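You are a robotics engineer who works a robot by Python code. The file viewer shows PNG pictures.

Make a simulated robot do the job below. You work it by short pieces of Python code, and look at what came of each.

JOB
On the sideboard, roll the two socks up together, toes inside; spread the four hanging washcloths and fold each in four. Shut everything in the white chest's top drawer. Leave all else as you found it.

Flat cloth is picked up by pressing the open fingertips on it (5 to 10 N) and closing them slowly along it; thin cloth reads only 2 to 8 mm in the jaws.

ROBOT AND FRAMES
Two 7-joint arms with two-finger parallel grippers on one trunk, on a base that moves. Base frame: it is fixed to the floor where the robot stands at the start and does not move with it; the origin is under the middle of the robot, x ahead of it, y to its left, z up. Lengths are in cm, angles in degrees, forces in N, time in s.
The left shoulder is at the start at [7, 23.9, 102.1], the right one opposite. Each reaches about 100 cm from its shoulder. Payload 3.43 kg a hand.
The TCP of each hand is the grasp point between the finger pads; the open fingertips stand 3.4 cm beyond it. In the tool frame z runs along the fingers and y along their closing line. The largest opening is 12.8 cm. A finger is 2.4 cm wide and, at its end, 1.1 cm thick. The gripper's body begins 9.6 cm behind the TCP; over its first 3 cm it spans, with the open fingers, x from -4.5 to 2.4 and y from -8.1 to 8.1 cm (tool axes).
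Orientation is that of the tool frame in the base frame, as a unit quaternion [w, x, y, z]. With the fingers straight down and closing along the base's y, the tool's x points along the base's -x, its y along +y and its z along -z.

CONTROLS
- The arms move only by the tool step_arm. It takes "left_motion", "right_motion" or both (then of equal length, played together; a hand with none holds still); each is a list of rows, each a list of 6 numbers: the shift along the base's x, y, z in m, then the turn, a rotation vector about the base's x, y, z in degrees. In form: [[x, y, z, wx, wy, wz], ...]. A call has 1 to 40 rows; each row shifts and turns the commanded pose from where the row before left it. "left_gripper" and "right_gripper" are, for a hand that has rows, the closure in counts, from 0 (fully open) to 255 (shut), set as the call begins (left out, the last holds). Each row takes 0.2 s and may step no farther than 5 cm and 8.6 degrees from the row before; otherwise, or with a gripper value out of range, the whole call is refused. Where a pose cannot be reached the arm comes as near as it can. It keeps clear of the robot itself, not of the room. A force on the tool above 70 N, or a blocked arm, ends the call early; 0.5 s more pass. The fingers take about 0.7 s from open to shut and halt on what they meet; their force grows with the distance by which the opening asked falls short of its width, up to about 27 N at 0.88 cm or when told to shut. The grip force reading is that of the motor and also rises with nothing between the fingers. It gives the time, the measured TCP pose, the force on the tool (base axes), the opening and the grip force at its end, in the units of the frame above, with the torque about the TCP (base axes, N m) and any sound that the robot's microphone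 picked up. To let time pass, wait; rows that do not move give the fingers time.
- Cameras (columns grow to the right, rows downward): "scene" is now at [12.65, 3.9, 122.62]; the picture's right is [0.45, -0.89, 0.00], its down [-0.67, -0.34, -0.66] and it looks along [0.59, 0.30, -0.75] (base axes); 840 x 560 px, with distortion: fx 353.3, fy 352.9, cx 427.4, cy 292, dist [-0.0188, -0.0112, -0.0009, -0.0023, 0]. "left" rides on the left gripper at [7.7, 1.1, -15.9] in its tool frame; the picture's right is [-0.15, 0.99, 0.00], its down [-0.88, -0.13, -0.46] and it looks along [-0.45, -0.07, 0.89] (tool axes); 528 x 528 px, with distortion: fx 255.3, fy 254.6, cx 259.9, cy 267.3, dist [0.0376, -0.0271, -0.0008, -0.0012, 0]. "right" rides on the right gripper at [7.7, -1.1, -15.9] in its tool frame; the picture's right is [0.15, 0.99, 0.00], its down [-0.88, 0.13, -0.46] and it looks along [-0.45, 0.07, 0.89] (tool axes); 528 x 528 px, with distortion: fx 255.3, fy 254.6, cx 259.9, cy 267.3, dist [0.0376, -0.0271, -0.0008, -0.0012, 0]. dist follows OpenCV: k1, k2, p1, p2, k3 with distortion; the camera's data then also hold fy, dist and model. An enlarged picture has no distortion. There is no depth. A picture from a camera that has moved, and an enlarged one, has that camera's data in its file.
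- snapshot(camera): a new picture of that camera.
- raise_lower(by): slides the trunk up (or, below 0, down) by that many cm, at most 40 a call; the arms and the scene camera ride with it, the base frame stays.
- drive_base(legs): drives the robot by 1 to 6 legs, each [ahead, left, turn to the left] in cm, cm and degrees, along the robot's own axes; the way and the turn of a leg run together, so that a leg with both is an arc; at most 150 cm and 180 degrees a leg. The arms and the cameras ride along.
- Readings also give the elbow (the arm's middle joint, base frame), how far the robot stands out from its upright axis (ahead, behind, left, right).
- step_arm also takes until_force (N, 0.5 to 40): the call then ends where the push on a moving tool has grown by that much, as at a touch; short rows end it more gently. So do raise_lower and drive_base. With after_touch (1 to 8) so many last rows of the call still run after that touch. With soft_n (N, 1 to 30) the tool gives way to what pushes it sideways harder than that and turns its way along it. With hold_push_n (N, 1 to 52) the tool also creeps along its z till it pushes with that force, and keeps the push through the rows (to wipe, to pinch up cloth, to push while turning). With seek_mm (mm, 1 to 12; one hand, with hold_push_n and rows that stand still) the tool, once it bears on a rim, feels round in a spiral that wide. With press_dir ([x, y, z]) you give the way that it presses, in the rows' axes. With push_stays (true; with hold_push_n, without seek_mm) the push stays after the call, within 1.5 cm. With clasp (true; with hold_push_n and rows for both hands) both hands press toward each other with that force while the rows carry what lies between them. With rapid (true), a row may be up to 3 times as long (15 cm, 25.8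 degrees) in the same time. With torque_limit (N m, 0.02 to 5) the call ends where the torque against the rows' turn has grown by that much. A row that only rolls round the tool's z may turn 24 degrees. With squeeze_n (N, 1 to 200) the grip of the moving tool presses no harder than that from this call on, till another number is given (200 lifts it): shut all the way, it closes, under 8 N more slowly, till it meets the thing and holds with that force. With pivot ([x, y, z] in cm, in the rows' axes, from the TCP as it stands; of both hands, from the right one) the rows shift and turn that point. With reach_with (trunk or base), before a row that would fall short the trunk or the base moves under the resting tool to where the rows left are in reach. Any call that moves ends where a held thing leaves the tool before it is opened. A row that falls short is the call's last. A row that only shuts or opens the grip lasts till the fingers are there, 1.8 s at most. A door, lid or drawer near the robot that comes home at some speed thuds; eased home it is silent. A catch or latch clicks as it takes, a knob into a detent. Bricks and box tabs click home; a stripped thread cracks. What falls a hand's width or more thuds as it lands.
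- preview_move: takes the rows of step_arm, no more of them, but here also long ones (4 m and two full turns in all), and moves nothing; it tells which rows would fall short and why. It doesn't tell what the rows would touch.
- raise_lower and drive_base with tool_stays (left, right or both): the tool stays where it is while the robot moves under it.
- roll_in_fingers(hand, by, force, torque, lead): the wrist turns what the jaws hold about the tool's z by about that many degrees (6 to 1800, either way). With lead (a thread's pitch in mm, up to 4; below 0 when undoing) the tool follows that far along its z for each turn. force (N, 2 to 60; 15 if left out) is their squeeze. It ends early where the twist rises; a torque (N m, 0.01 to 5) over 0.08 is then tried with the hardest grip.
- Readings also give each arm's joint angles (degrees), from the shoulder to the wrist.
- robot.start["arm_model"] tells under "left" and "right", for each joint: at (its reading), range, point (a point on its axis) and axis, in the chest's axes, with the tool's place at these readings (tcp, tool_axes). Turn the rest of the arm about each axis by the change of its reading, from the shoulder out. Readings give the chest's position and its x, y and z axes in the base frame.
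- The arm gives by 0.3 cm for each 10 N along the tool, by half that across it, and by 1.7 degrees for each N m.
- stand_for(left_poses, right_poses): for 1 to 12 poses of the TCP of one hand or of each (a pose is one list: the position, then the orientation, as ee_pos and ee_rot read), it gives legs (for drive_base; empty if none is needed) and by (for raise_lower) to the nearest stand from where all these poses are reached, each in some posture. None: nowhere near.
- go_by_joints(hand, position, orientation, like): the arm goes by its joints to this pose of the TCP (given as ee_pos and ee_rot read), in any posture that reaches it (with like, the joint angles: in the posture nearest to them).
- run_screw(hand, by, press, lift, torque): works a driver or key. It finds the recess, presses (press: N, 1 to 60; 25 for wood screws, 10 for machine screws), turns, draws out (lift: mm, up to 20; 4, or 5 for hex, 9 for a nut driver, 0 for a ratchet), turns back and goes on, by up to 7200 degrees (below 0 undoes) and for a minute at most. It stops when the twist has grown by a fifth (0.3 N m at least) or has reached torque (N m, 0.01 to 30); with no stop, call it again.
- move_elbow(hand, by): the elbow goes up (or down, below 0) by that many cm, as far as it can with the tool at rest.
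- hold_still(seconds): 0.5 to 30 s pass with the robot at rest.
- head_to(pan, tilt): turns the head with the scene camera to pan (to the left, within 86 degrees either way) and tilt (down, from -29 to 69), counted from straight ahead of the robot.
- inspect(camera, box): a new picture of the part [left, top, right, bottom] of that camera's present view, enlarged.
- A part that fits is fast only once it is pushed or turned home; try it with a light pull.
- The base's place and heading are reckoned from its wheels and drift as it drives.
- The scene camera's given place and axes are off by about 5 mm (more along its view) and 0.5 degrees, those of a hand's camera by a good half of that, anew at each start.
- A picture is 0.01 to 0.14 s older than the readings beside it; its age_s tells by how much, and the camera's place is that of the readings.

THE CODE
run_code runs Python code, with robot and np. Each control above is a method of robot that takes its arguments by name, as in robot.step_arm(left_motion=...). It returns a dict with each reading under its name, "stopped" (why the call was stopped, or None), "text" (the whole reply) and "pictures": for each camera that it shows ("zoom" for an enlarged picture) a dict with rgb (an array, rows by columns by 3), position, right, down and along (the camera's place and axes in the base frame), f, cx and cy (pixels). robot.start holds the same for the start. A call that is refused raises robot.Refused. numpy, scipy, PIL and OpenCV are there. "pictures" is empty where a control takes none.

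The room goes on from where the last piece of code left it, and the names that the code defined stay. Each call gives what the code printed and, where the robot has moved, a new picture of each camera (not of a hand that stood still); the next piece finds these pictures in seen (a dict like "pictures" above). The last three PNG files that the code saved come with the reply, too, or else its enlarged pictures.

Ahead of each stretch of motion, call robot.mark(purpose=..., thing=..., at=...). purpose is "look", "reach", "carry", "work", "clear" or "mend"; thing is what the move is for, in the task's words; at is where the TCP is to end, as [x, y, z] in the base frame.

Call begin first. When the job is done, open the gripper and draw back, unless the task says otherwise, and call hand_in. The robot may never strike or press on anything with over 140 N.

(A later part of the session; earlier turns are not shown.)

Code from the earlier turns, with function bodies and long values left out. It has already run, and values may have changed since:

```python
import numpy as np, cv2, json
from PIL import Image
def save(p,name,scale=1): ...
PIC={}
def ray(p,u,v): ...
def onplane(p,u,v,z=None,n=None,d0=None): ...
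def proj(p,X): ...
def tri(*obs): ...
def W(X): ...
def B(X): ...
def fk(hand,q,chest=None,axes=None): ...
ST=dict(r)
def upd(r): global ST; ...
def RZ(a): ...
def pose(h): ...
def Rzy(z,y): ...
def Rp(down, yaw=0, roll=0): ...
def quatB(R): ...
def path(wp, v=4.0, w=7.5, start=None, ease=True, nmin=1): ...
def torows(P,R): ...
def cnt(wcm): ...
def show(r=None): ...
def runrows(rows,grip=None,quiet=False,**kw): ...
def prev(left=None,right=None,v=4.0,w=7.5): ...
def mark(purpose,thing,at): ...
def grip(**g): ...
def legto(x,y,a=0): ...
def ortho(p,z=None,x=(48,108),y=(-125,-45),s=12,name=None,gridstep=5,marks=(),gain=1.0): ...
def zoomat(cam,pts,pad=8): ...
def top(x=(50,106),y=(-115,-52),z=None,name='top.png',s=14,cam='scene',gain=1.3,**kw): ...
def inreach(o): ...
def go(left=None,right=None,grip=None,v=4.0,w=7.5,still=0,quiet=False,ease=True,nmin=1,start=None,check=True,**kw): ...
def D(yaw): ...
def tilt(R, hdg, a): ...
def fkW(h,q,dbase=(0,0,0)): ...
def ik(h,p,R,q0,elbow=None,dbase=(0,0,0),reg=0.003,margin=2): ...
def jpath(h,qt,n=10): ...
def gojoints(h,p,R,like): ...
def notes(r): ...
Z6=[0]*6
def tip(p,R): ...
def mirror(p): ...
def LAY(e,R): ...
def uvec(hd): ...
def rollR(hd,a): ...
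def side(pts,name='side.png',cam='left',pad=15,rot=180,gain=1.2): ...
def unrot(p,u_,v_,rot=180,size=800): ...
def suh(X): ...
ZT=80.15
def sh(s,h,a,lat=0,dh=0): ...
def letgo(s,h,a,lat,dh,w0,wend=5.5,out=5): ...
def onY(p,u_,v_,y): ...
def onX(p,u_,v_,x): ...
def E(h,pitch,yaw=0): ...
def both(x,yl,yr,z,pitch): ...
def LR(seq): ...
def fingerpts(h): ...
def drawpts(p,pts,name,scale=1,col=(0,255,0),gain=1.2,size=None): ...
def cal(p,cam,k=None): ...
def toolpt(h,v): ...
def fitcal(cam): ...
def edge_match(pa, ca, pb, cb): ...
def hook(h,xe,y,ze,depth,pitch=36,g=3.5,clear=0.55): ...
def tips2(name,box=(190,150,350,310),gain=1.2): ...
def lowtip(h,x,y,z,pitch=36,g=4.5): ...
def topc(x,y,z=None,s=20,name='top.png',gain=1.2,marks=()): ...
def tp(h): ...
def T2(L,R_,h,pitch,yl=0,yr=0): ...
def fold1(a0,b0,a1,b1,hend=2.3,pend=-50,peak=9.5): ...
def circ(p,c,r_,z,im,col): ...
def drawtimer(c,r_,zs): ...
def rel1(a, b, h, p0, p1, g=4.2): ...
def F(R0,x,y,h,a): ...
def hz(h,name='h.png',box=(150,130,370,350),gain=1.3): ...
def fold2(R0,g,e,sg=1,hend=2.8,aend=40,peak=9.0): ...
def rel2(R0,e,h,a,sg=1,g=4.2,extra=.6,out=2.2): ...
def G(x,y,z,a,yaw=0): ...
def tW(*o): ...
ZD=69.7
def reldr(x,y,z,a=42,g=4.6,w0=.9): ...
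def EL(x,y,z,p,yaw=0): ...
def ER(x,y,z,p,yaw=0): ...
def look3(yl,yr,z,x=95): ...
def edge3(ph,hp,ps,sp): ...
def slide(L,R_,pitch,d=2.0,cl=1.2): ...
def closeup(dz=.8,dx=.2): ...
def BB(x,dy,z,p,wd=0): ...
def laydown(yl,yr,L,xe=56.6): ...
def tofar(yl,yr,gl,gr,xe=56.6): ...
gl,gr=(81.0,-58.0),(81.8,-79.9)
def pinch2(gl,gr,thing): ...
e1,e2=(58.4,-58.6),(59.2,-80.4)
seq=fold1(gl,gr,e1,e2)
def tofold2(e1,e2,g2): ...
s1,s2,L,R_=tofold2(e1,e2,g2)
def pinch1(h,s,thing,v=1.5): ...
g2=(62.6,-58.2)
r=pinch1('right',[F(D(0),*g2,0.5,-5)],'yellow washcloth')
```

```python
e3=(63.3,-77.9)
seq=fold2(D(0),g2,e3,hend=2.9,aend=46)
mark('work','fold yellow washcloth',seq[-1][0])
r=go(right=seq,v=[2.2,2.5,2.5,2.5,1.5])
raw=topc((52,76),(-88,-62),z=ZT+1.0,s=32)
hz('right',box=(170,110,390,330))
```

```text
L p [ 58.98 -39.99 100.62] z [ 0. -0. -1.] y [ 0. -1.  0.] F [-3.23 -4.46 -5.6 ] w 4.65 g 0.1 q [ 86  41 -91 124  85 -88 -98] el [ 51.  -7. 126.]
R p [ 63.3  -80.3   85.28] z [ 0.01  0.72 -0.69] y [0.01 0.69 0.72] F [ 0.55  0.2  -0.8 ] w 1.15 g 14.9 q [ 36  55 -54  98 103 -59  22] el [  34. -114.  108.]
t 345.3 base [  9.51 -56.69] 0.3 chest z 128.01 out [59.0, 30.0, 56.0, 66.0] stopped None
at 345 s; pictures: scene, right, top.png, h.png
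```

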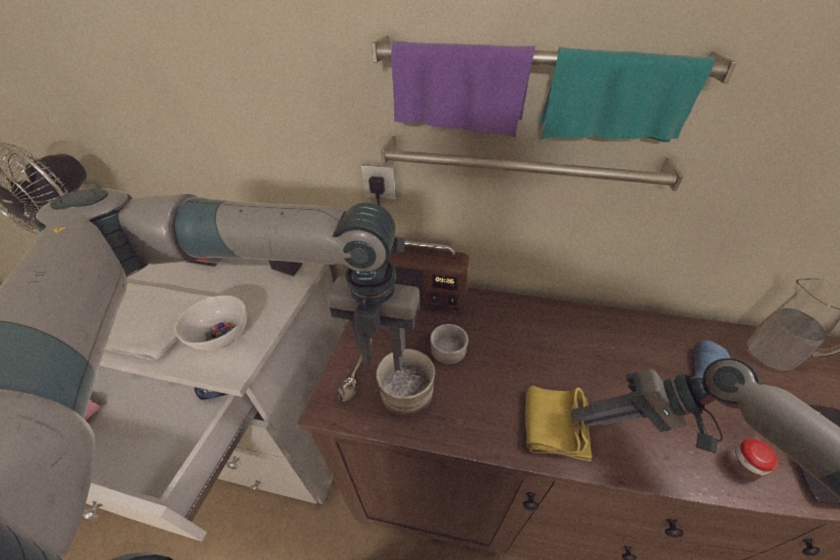

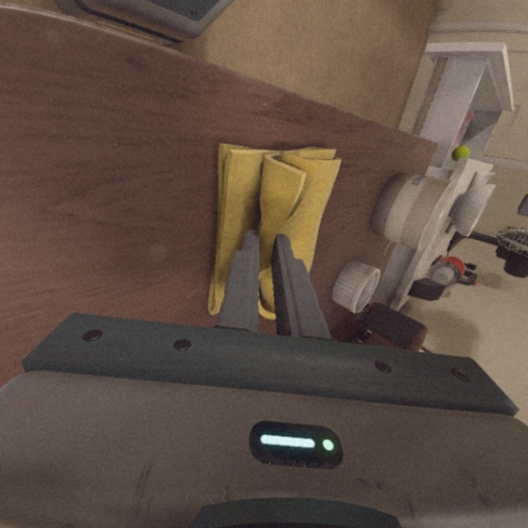

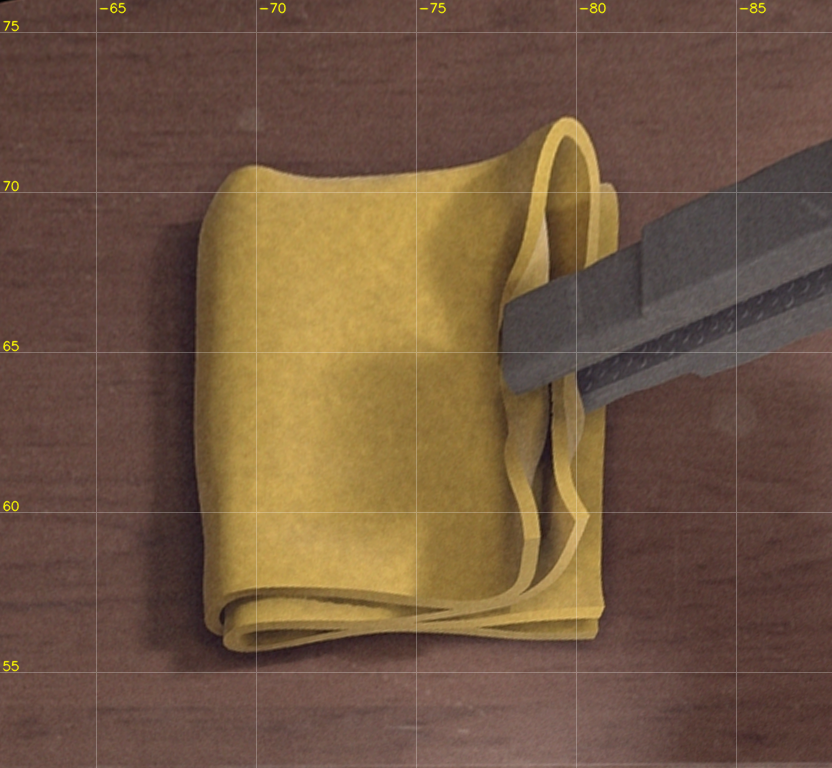

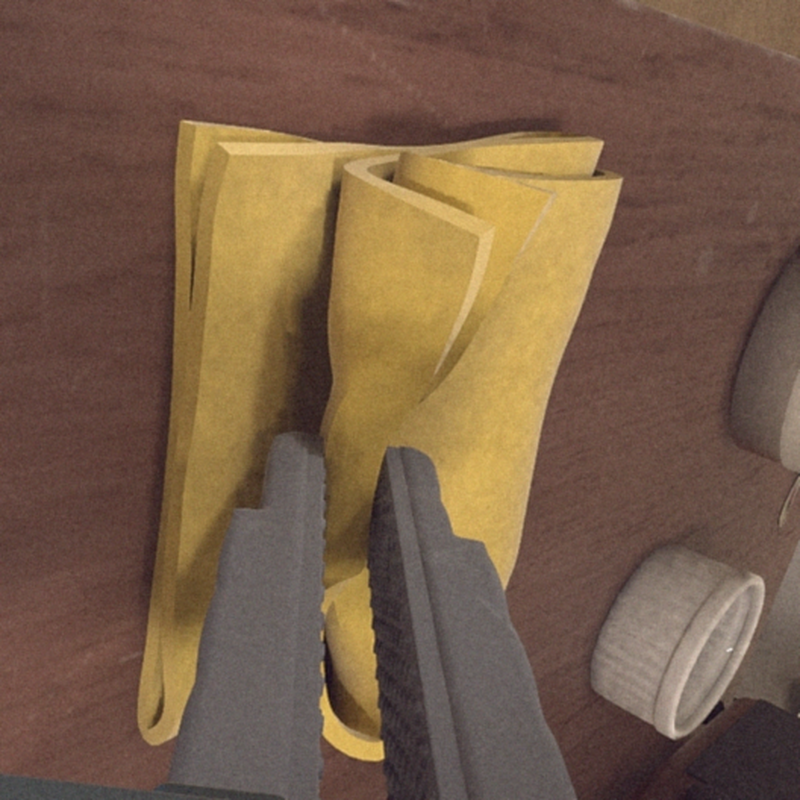

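```python
s1,s2=rel2(D(0),e3,2.9,46,g=4.8,extra=.6,out=3.0)
mark('clear','yellow washcloth',s2[-1][0])
r=go(right=s1,grip={'right':4.8},nmin=2,still=1,quiet=True)
r=go(right=s2,v=[1.6,3])
raw=topc((52,76),(-88,-62),z=ZT+1.0,s=32)
hz('right',box=(170,110,390,330))
```

```text
L p [ 58.97 -39.98 100.61] z [ 0. -0. -1.] y [ 0. -1.  0.] F [-3.31 -4.85 -5.9 ] w 4.65 g 0.0 q [ 86  41 -91 124  85 -88 -98] el [ 51.  -7. 126.]
R p [ 63.31 -83.17  94.62] z [-0.    0.47 -0.88] y [0.   0.88 0.47] F [ 0.35 -0.27 -0.3 ] w 4.76 g 0.0 q [ 50  59 -57 110  91 -75  44] el [  37. -116.  114.]
t 347.8 base [  9.51 -56.69] 0.3 chest z 128.01 out [59.0, 30.0, 56.0, 68.0] stopped None
at 348 s; pictures: scene, right, top.png, h.png
```

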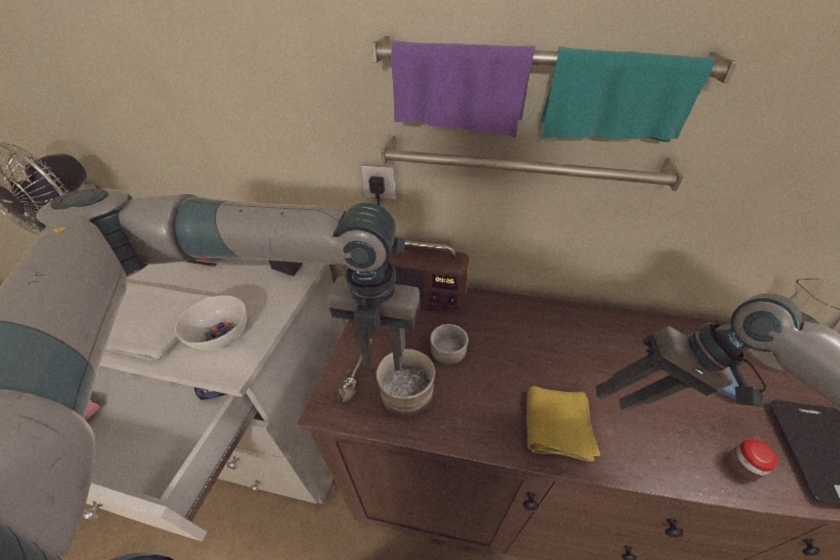

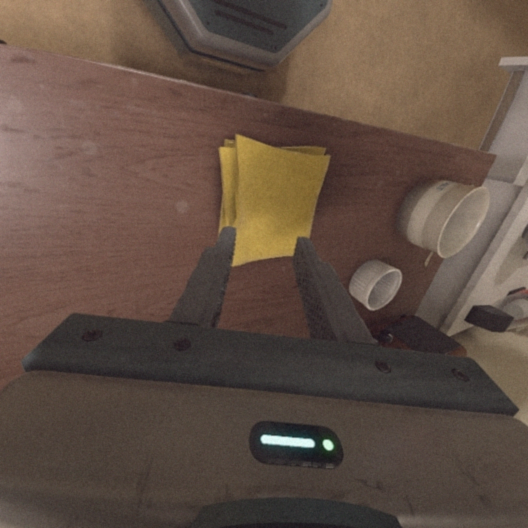

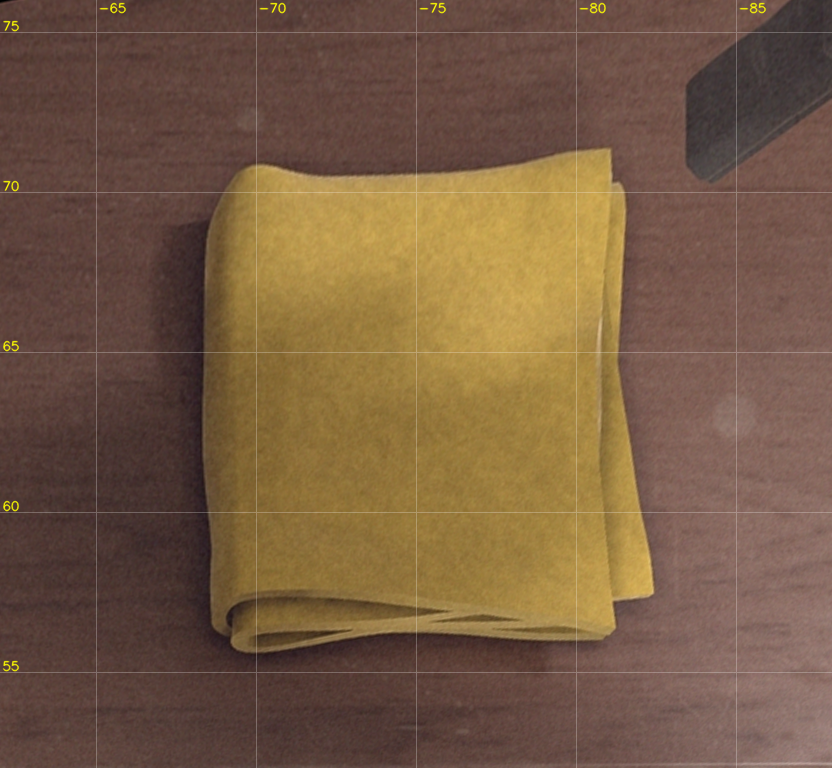

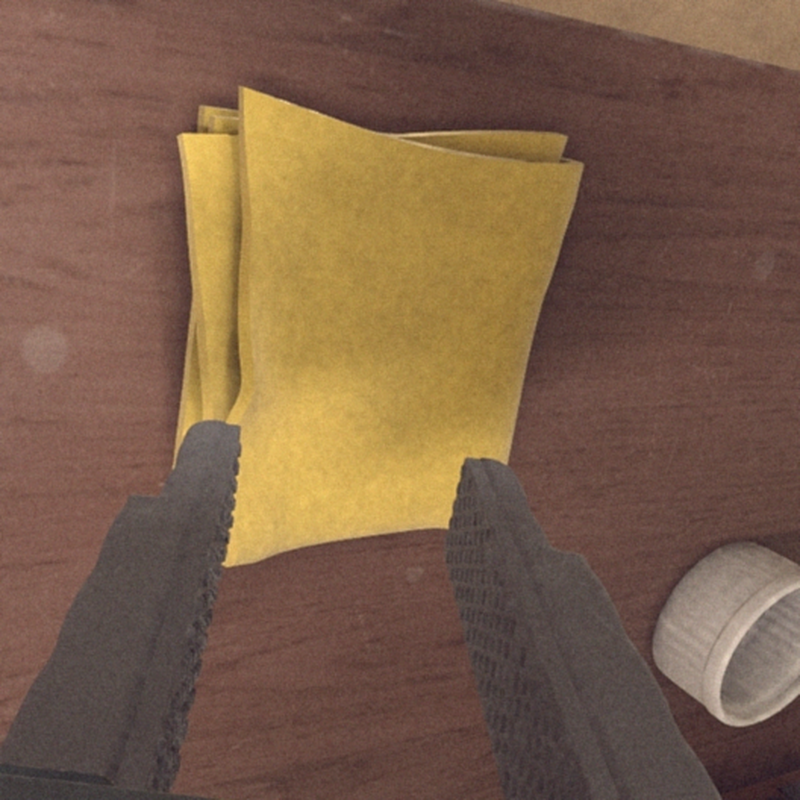

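```python
def pickq(g3,thing,Rseq):
    Lseq=[tip([61.5,g3[1]+12,ZT+11],tilt(D(-180),90,-6)),F(D(-180),*g3,4.2,-10),F(D(-180),*g3,0.8,-10)]
    mark('reach',thing,Lseq[-1][0])
    go(left=Lseq,right=Rseq,v=[4,3,1.5],grip={'left':4.6},quiet=True)
    runrows({'left':[Z6]*2},hold_push_n=5,quiet=True)
    return runrows({'left':[Z6]*6},{'left':0},hold_push_n=5,squeeze_n=20)
g3=(63.3,-69.8)
Rseq=[tip([65,-88,ZT+17],tilt(tilt(D(22),90,14),0,6)),tip([68,-91,ZT+22],tilt(D(48),0,20)),(None,None)]
r=pickq(g3,'folded yellow washcloth',Rseq)
raw=topc((52,76),(-88,-62),z=ZT+1.0,s=32)
hz('left',box=(180,150,340,310))
```

```text
L p [ 63.27 -69.46  84.24] z [ 0.   -0.18 -0.98] y [ 0.   -0.98  0.18] F [-3.05 -4.59  6.2 ] w 1.65 g 15.9 q [ 70   5 -95  88  71 -73 -96] el [ 57. -32. 113.]
R p [ 66.82 -91.05 105.32] z [ 0.34 -0.   -0.94] y [-0.7   0.67 -0.26] F [-0.    1.02  1.  ] w 4.76 g 0.1 q [ 67  62 -61 124  68 -92   8] el [  39. -117.  121.]
t 354.0 base [  9.51 -56.69] 0.3 chest z 128.05 out [64.0, 30.0, 31.0, 69.0] stopped None
at 354 s; pictures: scene, right, left, top.png, h.png
```

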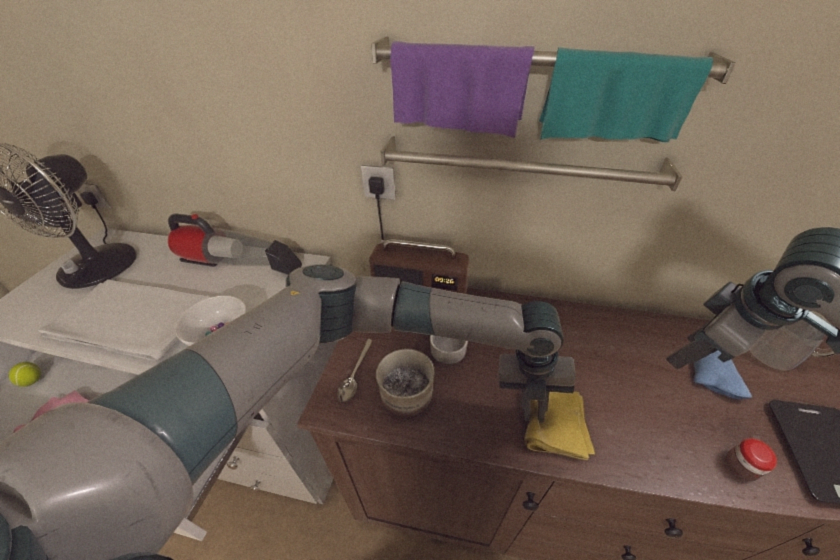

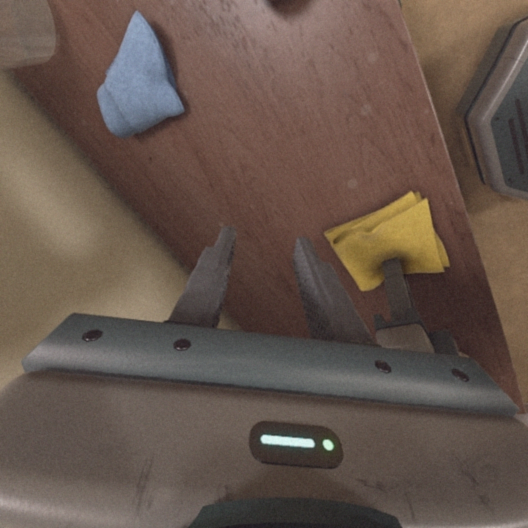

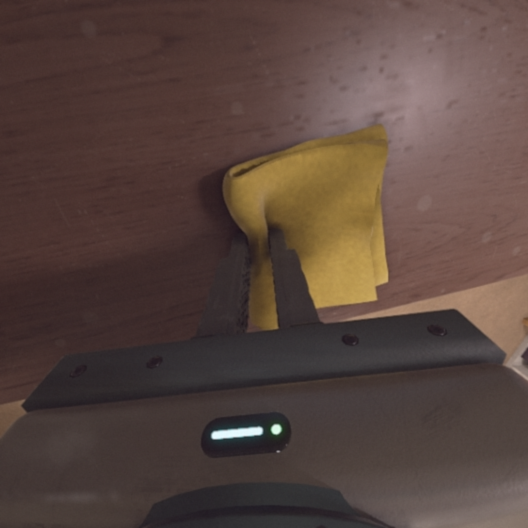

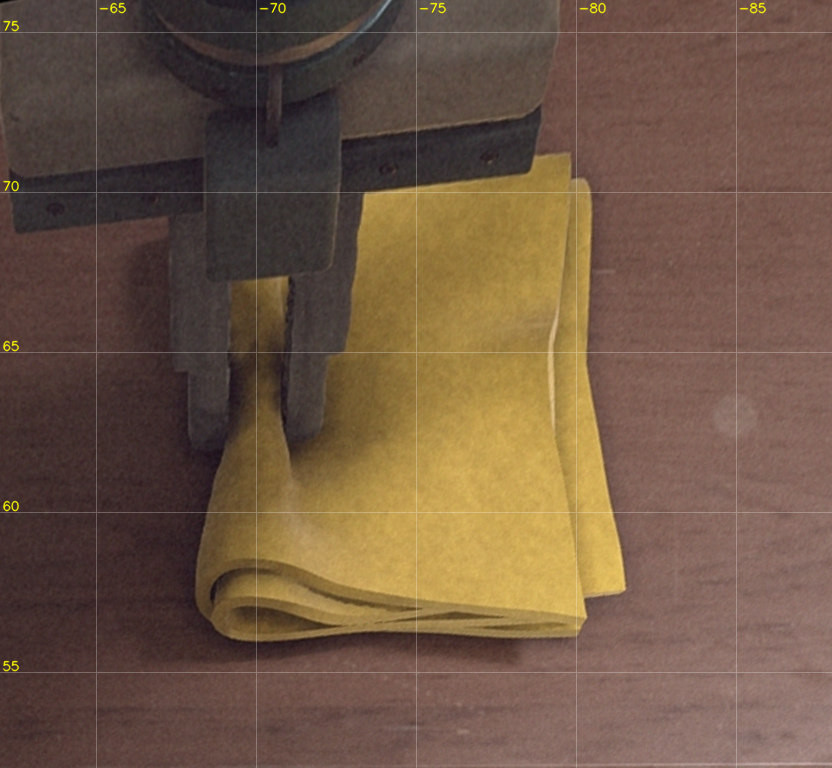

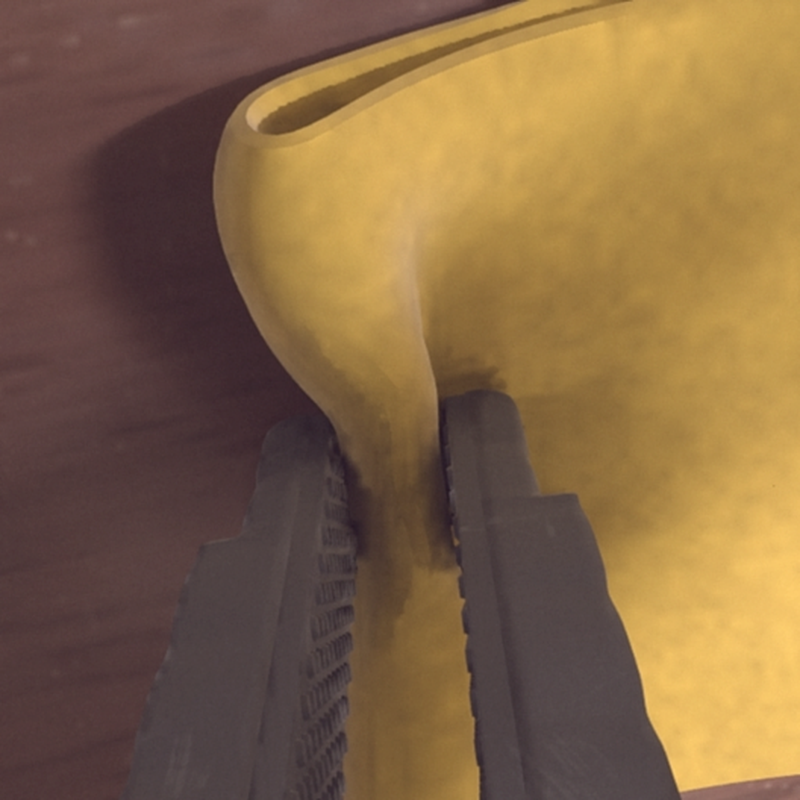

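```python
def carry(g3,ye):
    return [F(D(-180),g3[0],g3[1]-1,7,-8),tip([60,g3[1]+4,ZT+16],D(-172)),tip([55,-52,ZT+21.5],D(-148)),tip([51,-30,103],D(-112)),G(46,0,102,10,-60),G(43.2,ye+8,93,32,-10),G(42.6,ye+13.6,85.5,42)]
def layq(ye,x=42.6,z=0):
    return [G(x,ye+13.5,81+z,42),G(x,ye+8.7,78.6+z,42),G(x,ye+1.8,73+z,42),G(x,ye,71.8+z,42)]
ye=19.3
cs=carry(g3,ye);lay=layq(ye)
r=prev(left=cs+lay,v=4.8,w=8.3);assert 'every row' in r['text']
mark('carry','folded yellow washcloth',lay[-1][0])
r=go(left=cs,v=[2.5,3.5,4.5,4.6,4.6,4.4,3],w=8.2)
p=cal(zoomat('scene',[[32,10,68],[32,50,68],[54,50,86],[54,10,86]],3),'scene');Image.fromarray(np.clip(p['rgb']*1.3,0,255).astype(np.uint8)).save('a.png')
hz('left',box=(130,90,390,350),gain=1.1)
```

```text
35 rows: every row is in reach
L p [42.65 30.91 87.45] z [ 0.    0.66 -0.75] y [0.01 0.75 0.66] F [-0.53  1.94 -0.9 ] w 0.98 g 13.9 q [  69   93 -109   90   41  -59   26] el [ 17.  10. 127.]
R p [ 66.87 -90.84 105.36] z [ 0.34 -0.01 -0.94] y [-0.7   0.67 -0.26] F [0.12 1.1  1.4 ] w 4.76 g 0.0 q [ 66  62 -61 123  68 -92   8] el [  39. -117.  121.]
t 360.9 base [  9.51 -56.69] 0.3 chest z 128.11 out [61.0, 30.0, 91.0, 68.0] stopped None
at 361 s; pictures: scene, left, a.png, h.png
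```

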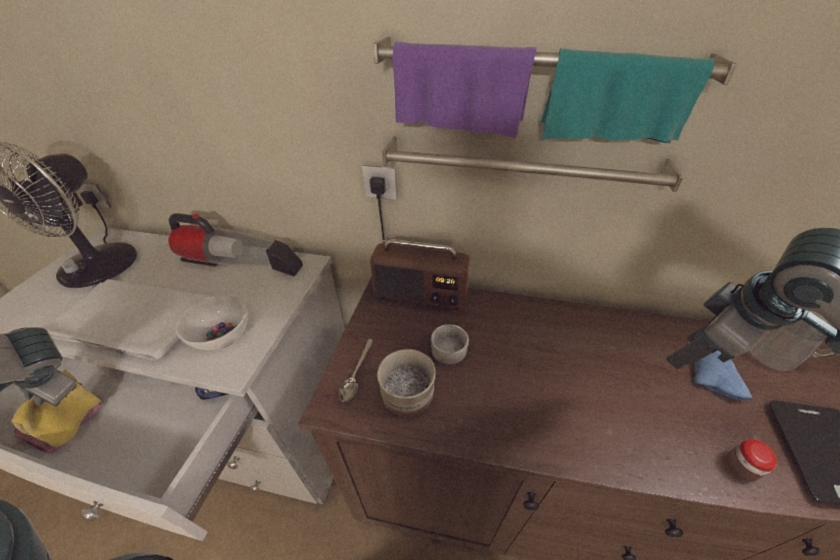

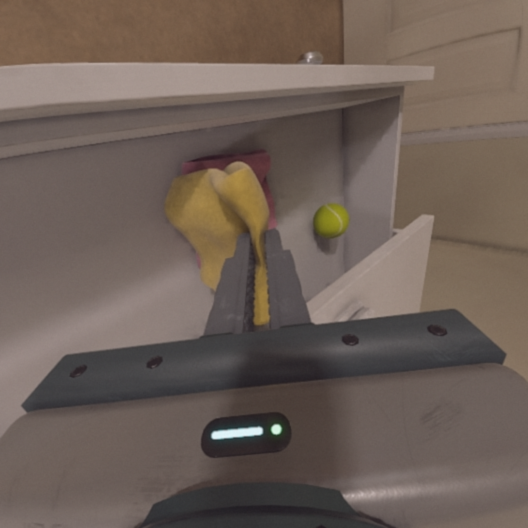

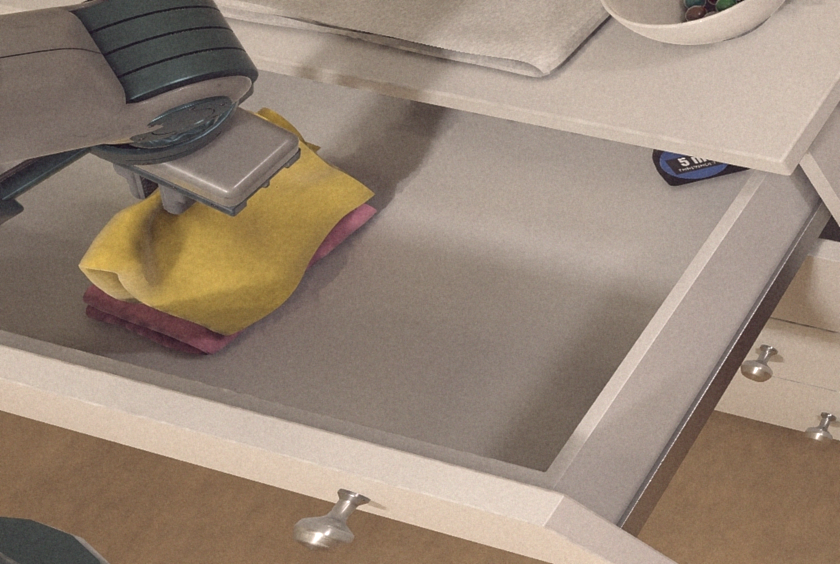

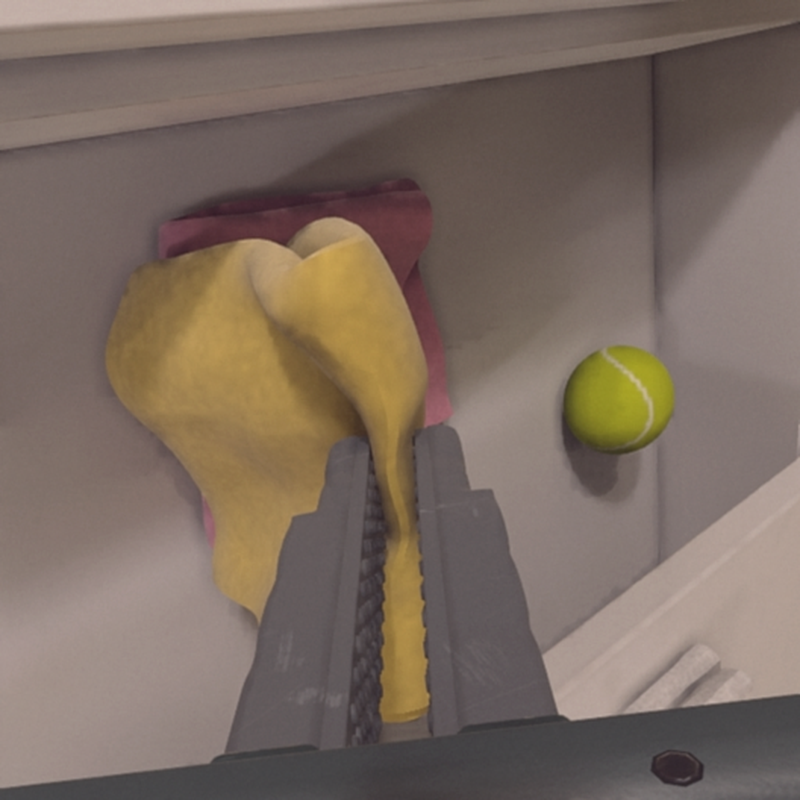

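```python
zl=PIC['zleft'];k=528/800
for a,b in [((107,355),(262,322)),((125,280),(230,333)),((215,580),(350,215)),((150,440),(300,280))]:
    print(tW((zl,a[0]*k,a[1]*k),(p,*b)))
print(tp('left'))
```

```text
(array([39.3, 31. , 72.8]), [0.5, 0.5])
(array([37.6, 32.4, 72.9]), [0.04, 0.04])
(array([48. , 31.6, 74. ]), [0.69, 0.69])
(array([42.6, 31.6, 72.7]), [0.45, 0.45])
[42.65 33.16 84.91]
at 361 s; pictures: none, as the robot has not moved
```

```python
def layq(ye,x=42.6,z=0):
    return [G(x,ye+15.3,83.2+z,49),G(x,ye+13.5,81.6+z,52),G(x,ye+8.6,80.2+z,52),G(x,ye+5,76.6+z,47),G(x,ye+1.4,72.9+z,43),G(x,ye,71.8+z,42)]
ye=17.8;lay=layq(ye)
mark('carry','folded yellow washcloth',lay[-1][0])
r=go(left=lay,v=[2,1.8,1.8,1.8,1.8,1.2])
p=cal(zoomat('scene',[[32,10,68],[32,50,68],[54,50,76],[54,10,76]],3),'scene');Image.fromarray(np.clip(p['rgb']*1.3,0,255).astype(np.uint8)).save('a.png')
hz('left',box=(170,110,390,330),gain=1.1)
```

```text
L p [42.49 15.48 74.39] z [ 0.    0.67 -0.74] y [-0.01  0.74  0.67] F [-0.53  1.94 -0.3 ] w 0.98 g 14.4 q [  59   77 -118   99   29  -68   61] el [ 26.   8. 120.]
R p [ 66.86 -90.89 105.34] z [ 0.34 -0.01 -0.94] y [-0.7   0.67 -0.26] F [0.02 1.12 1.  ] w 4.76 g 0.1 q [ 67  62 -61 123  68 -92   8] el [  39. -117.  120.]
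t 364.9 base [  9.51 -56.69] 0.3 chest z 128.01 out [61.0, 30.0, 76.0, 68.0] stopped None
at 365 s; pictures: scene, left, a.png, h.png
```

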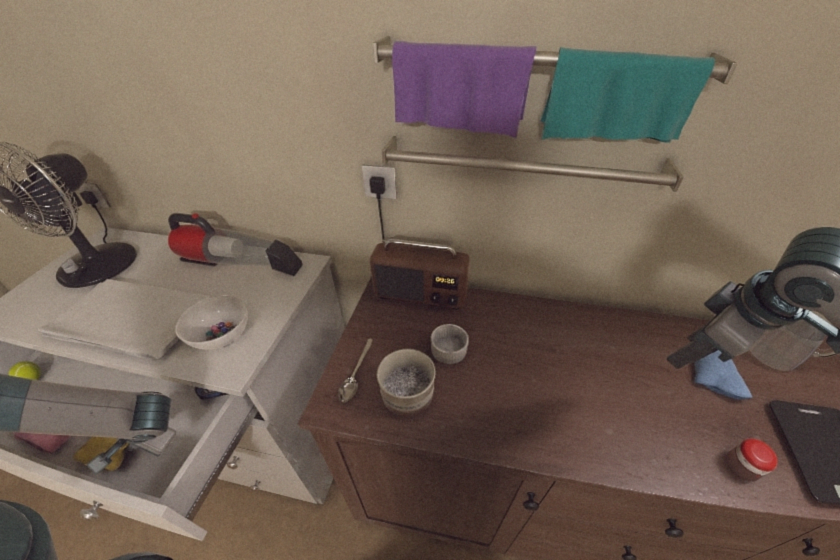

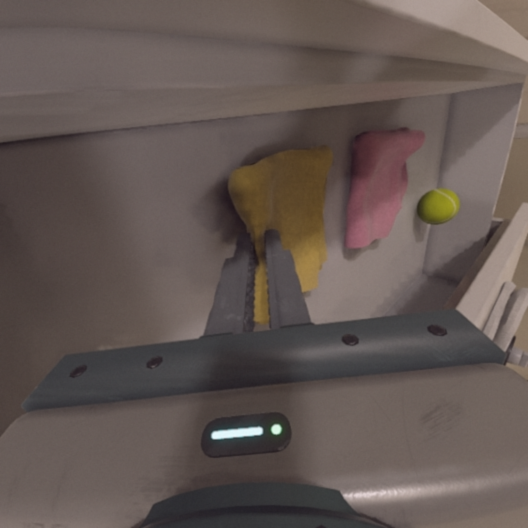

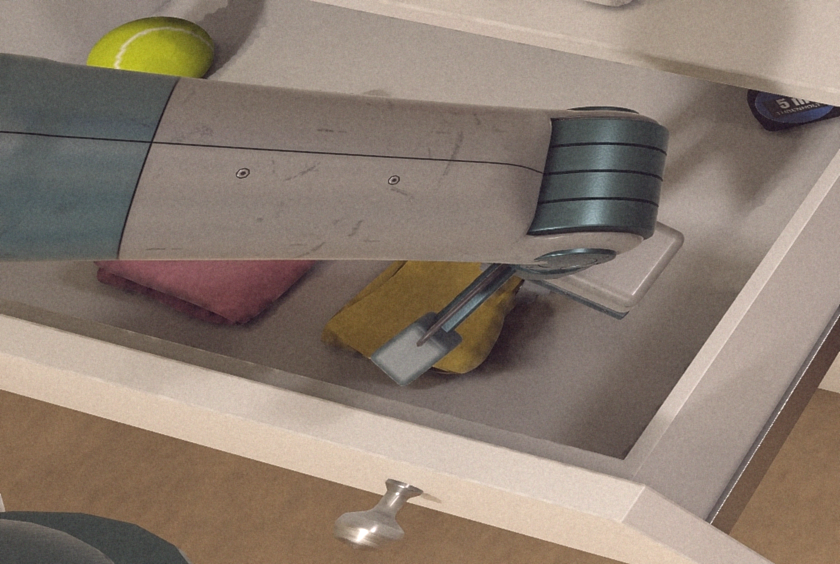

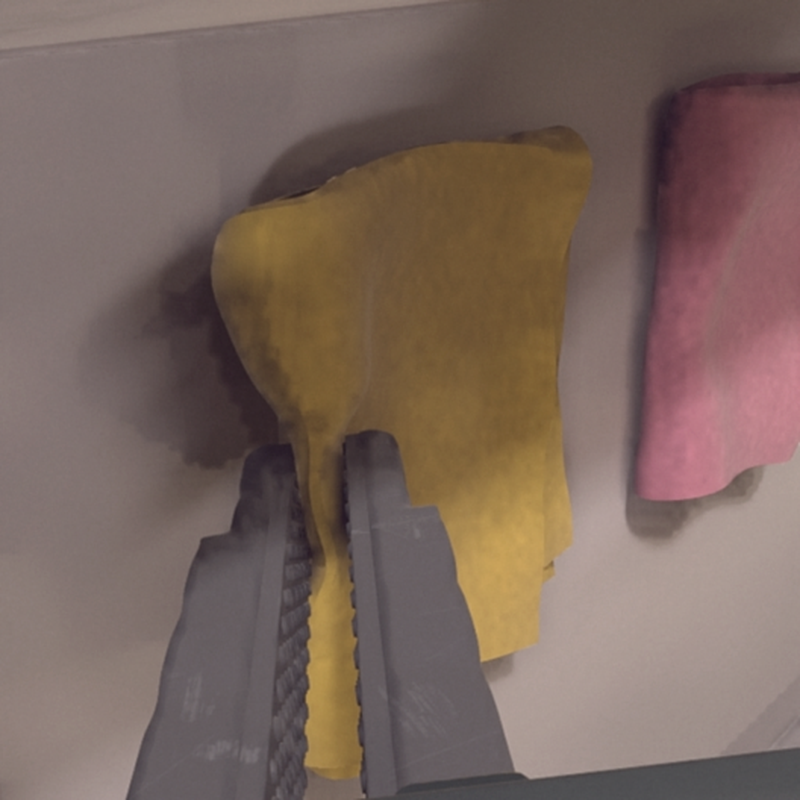

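```python
s1,s2=reldr(42.6,ye,71.8)
s2[-1]=G(43,ye-3,88,26)
mark('clear','folded yellow washcloth',s2[-1][0])
r=go(left=s1,grip={'left':4.6},nmin=2,still=1,quiet=True)
r=go(left=s2,v=[1.8,3,4])
p=cal(zoomat('scene',[[32,10,68],[32,52,68],[54,52,72],[54,10,72]],3),'scene');Image.fromarray(np.clip(p['rgb']*1.3,0,255).astype(np.uint8)).save('a.png');PIC['dr3']=p
p=cal(zoomat('left',[[33,12,70],[33,52,70],[53,52,70],[53,12,70]],3),'left');Image.fromarray(np.clip(p['rgb']*1.2,0,255).astype(np.uint8)).resize((900,900)).save('b.png');PIC['dl3']=p
raw=ortho(p,ZD+1,(30,56),(8,54),22,'top.png',gain=1.2)
```

```text
L p [43.09 13.38 91.11] z [ 0.    0.44 -0.9 ] y [0.01 0.9  0.44] F [-0.94  1.41 -0.8 ] w 4.58 g 0.2 q [  72   98 -101  115   54  -74   29] el [ 14.  10. 128.]
R p [ 66.89 -90.88 105.33] z [ 0.34 -0.01 -0.94] y [-0.7   0.67 -0.26] F [0.45 1.24 0.7 ] w 4.76 g 0.1 q [ 67  62 -61 123  68 -92   8] el [  39. -117.  120.]
t 367.6 base [  9.51 -56.69] 0.3 chest z 128.01 out [61.0, 30.0, 75.0, 68.0] stopped None
at 368 s; pictures: scene, left, a.png, b.png, top.png
```

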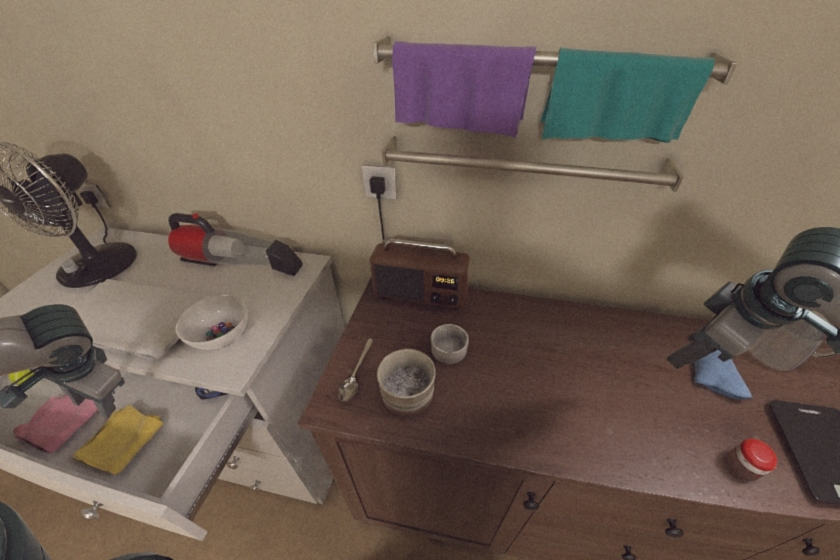

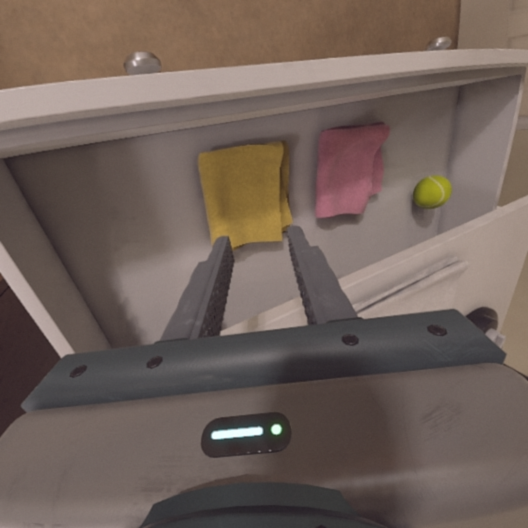

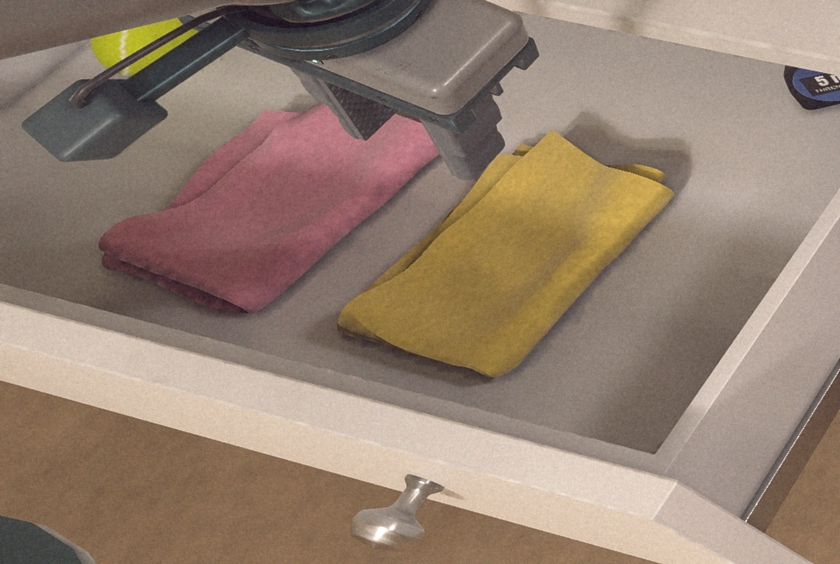

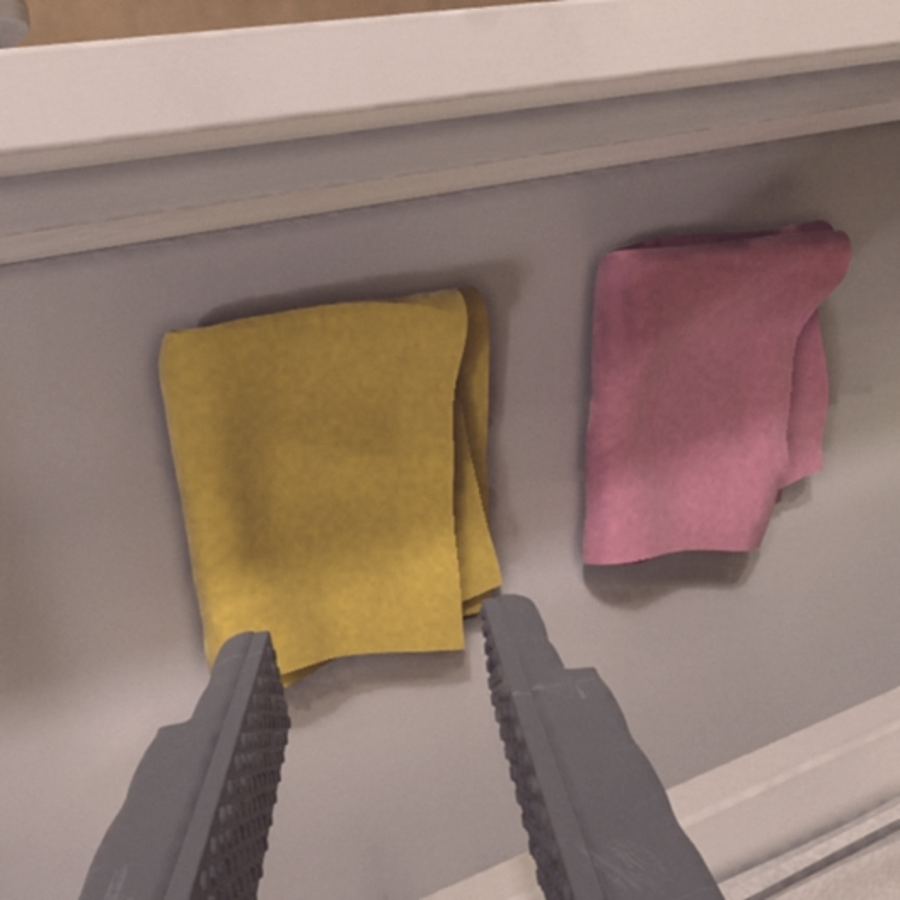

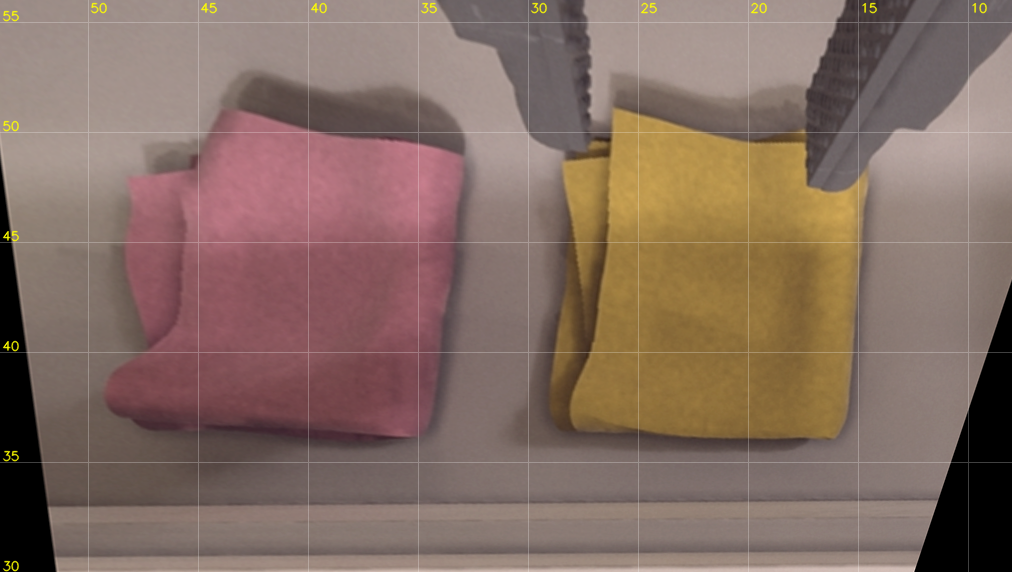

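```python
S0=cal(robot.snapshot(camera='scene')['pictures']['scene'],'scene')
print(onX(S0,395,121,94.5),onX(S0,516,136,94.5),'teal',onX(S0,545,138,94.3),onX(S0,678,140,95))
Lseq=[EL(55,0,103,-50,60),EL(74,-20,113,-13,27),EL(84,-33,122,17,6),EL(89.5,-36.2,126,33)]
Rseq=[ER(72,-84,107,-48,-16),ER(79,-72,115,-14,-4),ER(85,-61,122,17),ER(89.5,-56.3,125.8,33)]
r=prev(left=Lseq,right=Rseq,v=4.7,w=8.3)
for h,sq in(('left',Lseq),('right',Rseq)):
    q=np.array(ST[h+'_joint angles'])
    for p,R in sq:
        q,e,el=ik(h,p,R,q);print(h,q,e,el)
```

```text
[ 94.5  -33.86 127.71] [ 94.5  -57.73 126.55] teal [ 94.3  -63.12 126.67] [ 95.   -86.37 128.09]
19 rows: every row is in reach
left [ 83.9  85.  -92.5 137.   46.2 -99.5  20.6] 0.0 [ 23.   9. 127.]
left [  85.6   55.2 -102.8  136.8    2.9 -106.6   14.1] 0.0 [ 43.   0. 125.]
left [  87.3   44.2 -110.8  120.8  -31.5  -90.6   19.1] 0.0 [ 49.  -5. 125.]
left [  86.9   37.6 -112.5  103.1  -47.5  -85.2   31.7] 0.0 [ 52.  -9. 125.]
right [  74.5   49.4  -72.5  132.3   43.4 -103.1   -1.9] 0.0 [  46. -111.  121.]
right [ 75.6  37.  -85.  131.7   2.4 -99.1  -2.8] 0.0 [  52. -104.  119.]
right [ 76.7  23.  -96.2 111.9 -32.5 -92.4   5.2] 0.0 [ 56. -94. 118.]
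right [ 78.   14.2 -99.7  91.8 -46.4 -88.5  15.3] 0.0 [ 58. -88. 119.]
at 368 s; pictures: scene
```

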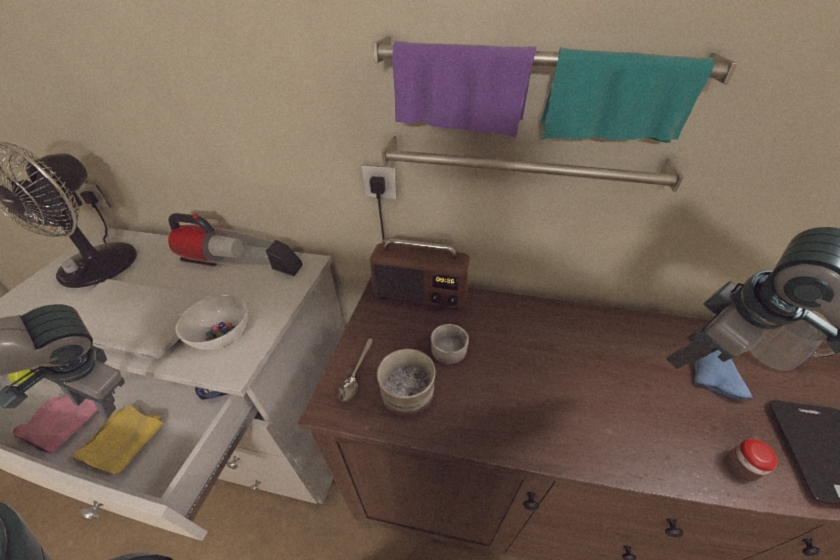

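```python
Lseq[-1]=EL(89.5,-35.8,126.5,33);Rseq[-1]=ER(89.5,-56.0,125.5,33)
mark('reach','purple washcloth',Lseq[-1][0])
r=go(left=Lseq,right=Rseq,v=[4.7,4.7,4,3],w=8.3,grip={'left':4.5,'right':4.5})
look3(-36,-56,127.3)
```

```text
L p [ 86.68 -35.75 124.6 ] z [0.84 0.   0.55] y [-0.55  0.01  0.84] F [ 1.12 -0.53 -1.3 ] w 4.58 g 0.0 q [  86   39 -110  104  -48  -84   30] el [ 51.  -8. 124.]
R p [ 86.58 -56.13 123.67] z [0.84 0.01 0.54] y [ 0.54 -0.   -0.84] F [-0.37  0.18  2.7 ] w 4.48 g 0.1 q [ 75  15 -95  93 -50 -86  12] el [ 57. -89. 117.]
t 372.8 base [  9.51 -56.69] 0.3 chest z 127.97 out [82.0, 30.0, 56.0, 38.0] stopped None
at 373 s; pictures: scene, right, left, h.png, a.png
```

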